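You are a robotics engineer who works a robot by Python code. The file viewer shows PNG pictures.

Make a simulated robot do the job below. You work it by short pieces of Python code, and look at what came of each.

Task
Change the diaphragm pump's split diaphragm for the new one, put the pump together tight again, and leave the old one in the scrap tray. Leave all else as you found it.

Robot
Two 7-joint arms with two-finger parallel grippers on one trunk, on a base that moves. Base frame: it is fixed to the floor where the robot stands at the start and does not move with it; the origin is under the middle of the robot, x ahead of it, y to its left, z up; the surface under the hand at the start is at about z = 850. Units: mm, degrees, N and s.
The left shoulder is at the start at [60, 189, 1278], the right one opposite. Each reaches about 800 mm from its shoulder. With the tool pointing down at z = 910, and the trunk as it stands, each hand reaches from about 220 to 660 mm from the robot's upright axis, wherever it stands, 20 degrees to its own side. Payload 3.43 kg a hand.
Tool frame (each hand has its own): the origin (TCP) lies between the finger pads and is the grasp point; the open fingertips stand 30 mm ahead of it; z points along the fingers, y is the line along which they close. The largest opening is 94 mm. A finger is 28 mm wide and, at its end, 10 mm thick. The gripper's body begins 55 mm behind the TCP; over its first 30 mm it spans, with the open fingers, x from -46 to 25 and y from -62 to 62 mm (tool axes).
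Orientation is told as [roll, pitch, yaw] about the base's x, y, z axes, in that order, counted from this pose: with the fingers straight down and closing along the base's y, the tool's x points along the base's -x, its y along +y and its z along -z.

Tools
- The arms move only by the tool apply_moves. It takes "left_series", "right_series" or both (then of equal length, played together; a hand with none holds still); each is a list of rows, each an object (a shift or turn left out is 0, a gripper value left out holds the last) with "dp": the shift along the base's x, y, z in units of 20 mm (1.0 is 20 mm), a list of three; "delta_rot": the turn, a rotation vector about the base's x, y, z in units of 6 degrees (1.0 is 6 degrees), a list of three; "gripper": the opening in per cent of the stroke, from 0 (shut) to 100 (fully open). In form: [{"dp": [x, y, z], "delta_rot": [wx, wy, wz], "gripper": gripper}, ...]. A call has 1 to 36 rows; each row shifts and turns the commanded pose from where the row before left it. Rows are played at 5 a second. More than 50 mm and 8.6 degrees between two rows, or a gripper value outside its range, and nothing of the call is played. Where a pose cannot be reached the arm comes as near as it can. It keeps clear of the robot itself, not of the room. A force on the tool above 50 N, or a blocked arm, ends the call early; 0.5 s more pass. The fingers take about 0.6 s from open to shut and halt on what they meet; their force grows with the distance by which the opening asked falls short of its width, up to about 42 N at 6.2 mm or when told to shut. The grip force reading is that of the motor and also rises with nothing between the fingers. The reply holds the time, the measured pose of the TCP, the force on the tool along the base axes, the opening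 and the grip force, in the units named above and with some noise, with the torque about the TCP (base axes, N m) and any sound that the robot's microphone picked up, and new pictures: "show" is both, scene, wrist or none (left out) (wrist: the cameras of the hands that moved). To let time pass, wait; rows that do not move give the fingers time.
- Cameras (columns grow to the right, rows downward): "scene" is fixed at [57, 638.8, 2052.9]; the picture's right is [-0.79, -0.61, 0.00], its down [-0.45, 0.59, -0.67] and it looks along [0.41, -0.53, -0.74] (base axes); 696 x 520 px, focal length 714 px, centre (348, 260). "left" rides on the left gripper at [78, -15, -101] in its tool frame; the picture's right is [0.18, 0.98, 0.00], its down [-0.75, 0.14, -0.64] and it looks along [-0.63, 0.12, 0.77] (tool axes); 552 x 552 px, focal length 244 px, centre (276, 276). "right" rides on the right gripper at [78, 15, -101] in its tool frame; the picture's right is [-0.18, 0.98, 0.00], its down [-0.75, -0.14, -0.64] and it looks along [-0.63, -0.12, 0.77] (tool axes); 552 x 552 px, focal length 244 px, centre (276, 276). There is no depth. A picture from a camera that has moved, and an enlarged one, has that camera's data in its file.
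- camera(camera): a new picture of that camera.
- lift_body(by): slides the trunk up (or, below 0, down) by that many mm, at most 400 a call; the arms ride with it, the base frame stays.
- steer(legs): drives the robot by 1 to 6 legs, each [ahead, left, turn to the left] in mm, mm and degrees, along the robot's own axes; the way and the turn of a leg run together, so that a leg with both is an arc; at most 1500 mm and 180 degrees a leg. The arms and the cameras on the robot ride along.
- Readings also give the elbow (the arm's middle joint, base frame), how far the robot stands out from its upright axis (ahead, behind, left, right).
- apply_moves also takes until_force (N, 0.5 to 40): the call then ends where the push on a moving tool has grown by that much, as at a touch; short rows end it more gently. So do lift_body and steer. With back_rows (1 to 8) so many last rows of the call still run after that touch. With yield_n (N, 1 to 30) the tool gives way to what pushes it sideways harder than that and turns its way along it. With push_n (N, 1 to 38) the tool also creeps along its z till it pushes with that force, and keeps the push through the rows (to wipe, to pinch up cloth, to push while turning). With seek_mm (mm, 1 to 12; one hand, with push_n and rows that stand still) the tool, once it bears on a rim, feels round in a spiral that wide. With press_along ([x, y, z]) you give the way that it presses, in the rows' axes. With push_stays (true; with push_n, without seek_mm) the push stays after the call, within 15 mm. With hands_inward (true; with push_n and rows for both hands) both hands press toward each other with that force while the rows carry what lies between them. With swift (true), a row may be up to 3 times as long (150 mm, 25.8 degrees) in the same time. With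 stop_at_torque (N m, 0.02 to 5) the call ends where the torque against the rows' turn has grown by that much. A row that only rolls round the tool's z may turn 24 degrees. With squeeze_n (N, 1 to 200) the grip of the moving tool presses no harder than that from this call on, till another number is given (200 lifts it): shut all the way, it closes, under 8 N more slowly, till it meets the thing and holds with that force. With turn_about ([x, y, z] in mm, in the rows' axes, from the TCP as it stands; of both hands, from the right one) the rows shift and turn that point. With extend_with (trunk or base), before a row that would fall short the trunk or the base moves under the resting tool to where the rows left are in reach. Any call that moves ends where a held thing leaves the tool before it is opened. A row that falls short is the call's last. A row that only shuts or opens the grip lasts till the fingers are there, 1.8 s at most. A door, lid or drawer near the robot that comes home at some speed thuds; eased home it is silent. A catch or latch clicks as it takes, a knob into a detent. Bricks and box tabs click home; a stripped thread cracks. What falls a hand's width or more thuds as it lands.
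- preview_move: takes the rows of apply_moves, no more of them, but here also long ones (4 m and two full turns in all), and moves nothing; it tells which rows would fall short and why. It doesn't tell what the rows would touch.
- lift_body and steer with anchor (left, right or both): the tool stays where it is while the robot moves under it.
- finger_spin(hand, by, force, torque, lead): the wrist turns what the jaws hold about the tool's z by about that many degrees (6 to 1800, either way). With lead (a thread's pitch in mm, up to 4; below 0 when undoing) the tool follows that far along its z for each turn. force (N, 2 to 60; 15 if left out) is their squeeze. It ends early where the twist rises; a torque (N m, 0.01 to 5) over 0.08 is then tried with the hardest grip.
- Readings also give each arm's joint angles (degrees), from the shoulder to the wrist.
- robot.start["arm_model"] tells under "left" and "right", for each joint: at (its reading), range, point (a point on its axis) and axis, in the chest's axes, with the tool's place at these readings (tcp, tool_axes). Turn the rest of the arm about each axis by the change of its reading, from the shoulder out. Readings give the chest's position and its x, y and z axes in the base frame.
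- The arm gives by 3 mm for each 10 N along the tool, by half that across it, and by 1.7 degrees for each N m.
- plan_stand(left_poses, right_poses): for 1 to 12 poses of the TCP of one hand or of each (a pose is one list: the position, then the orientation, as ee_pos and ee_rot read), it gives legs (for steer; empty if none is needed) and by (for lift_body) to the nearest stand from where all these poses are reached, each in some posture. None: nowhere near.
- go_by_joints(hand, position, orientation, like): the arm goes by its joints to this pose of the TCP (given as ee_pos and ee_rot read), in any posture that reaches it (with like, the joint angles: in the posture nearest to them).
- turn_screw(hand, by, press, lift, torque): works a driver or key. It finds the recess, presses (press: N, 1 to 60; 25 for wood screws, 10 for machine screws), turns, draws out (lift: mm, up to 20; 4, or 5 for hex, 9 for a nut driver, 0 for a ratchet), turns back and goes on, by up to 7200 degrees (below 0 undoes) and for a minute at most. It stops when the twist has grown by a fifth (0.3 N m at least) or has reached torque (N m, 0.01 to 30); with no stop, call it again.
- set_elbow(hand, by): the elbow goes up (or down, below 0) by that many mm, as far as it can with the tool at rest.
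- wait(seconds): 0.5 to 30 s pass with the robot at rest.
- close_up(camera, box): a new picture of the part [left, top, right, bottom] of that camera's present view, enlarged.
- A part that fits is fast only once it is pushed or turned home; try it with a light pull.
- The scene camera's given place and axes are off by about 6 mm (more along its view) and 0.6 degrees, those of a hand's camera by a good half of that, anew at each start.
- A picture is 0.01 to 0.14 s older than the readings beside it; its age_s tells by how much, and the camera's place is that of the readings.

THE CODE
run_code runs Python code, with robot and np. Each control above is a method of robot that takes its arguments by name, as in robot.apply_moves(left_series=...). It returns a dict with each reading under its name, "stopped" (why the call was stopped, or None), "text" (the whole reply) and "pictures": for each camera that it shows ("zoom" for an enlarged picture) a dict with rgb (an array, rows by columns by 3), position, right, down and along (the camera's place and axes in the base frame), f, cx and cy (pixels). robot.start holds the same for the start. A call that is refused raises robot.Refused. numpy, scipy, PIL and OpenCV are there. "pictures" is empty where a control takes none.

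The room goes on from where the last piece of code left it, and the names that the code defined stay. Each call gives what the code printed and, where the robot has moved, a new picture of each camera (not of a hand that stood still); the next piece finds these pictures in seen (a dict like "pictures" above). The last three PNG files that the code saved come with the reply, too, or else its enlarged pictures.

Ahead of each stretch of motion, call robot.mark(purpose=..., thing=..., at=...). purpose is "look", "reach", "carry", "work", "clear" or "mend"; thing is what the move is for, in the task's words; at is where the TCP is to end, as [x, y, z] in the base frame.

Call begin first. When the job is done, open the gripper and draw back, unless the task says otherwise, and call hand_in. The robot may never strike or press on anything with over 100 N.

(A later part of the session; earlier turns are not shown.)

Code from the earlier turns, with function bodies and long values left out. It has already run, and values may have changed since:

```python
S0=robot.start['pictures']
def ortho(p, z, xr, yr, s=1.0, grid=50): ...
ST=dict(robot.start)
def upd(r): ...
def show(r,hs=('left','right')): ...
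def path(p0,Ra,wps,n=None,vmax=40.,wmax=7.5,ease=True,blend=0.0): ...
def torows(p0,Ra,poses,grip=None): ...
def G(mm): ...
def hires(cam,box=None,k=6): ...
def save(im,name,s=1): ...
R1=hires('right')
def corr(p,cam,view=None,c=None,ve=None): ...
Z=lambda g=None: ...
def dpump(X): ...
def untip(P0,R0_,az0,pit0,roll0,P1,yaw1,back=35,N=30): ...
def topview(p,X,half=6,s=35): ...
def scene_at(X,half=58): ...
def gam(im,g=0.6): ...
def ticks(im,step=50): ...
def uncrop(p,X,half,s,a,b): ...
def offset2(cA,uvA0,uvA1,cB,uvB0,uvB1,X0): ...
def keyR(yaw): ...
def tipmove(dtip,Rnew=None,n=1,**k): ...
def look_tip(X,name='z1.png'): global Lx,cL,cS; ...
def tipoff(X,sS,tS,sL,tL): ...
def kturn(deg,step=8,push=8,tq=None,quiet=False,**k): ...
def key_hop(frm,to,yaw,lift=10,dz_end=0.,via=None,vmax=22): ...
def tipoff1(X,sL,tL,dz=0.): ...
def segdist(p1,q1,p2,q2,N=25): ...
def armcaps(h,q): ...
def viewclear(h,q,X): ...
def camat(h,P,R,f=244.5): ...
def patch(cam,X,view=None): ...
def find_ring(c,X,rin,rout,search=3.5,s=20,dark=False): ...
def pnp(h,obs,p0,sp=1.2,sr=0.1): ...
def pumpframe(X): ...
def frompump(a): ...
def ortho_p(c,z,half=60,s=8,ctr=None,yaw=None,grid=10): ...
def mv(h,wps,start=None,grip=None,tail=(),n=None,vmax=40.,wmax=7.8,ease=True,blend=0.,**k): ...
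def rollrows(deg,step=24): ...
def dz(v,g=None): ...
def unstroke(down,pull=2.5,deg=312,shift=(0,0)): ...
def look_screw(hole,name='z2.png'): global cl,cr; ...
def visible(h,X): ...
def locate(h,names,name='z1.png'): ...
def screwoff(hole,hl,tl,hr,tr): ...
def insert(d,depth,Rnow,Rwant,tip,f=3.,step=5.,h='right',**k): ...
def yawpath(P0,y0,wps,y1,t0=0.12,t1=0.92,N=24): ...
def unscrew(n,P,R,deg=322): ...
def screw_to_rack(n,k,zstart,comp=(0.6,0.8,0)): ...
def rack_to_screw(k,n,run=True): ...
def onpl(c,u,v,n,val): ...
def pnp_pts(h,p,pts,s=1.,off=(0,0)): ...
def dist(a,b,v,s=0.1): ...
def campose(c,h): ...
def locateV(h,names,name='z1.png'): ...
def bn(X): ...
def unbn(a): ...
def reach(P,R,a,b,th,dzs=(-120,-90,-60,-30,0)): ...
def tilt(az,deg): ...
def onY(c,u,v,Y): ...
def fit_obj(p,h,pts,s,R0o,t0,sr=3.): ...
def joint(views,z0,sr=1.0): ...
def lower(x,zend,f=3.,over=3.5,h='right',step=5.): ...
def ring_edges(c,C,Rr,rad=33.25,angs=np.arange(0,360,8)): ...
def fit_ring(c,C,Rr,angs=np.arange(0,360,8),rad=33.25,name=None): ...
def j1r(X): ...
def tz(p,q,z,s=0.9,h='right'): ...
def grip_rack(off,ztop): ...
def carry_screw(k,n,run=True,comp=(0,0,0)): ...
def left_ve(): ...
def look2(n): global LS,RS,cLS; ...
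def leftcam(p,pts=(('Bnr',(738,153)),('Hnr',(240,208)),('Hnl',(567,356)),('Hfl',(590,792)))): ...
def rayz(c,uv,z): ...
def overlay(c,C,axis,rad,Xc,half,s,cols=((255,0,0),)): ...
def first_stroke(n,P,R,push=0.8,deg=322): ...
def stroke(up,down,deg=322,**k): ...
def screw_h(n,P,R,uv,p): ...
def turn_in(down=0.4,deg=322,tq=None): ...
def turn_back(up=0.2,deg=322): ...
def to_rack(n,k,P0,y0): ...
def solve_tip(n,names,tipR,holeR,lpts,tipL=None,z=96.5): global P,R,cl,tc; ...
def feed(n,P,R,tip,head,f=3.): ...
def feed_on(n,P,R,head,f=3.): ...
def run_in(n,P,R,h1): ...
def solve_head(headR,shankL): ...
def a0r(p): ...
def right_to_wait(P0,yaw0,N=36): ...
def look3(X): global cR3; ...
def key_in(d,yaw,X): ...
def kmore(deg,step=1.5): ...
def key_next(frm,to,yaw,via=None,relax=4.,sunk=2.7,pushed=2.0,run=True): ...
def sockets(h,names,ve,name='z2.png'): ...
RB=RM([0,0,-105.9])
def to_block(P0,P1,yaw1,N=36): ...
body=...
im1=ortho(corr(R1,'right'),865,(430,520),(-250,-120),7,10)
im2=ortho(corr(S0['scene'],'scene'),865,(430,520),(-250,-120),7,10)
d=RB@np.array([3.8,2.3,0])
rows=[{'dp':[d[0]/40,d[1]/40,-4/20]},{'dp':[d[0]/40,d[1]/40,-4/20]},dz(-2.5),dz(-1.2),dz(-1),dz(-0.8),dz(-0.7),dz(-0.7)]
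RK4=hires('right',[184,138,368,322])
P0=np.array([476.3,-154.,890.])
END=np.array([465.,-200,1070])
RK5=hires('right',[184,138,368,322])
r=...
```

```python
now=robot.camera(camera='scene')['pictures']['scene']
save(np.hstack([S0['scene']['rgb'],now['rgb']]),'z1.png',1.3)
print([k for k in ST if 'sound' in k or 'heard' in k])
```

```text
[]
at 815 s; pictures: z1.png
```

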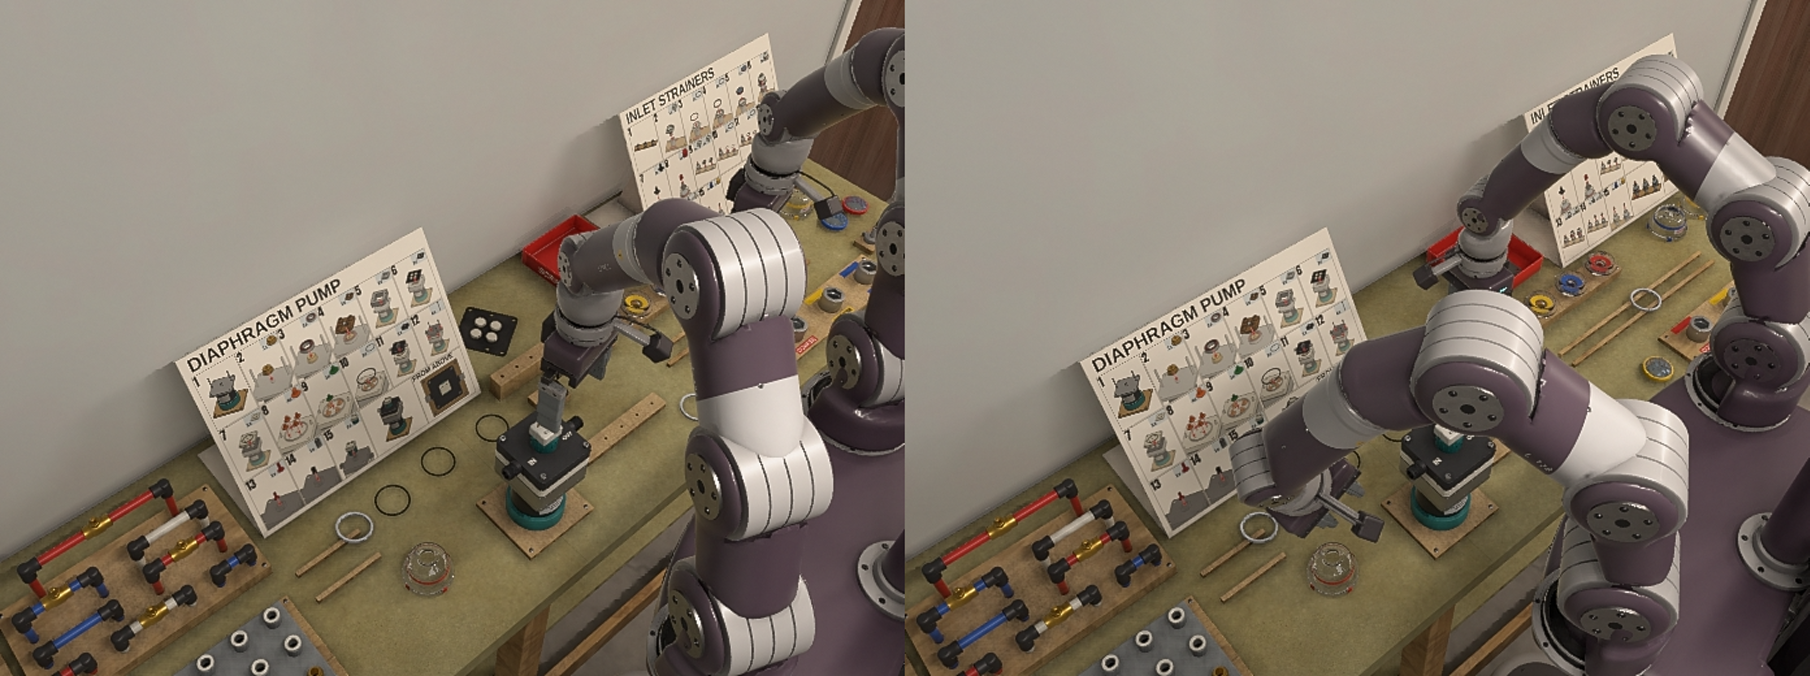

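Request:
hand_in()

```text
Handed in.
```

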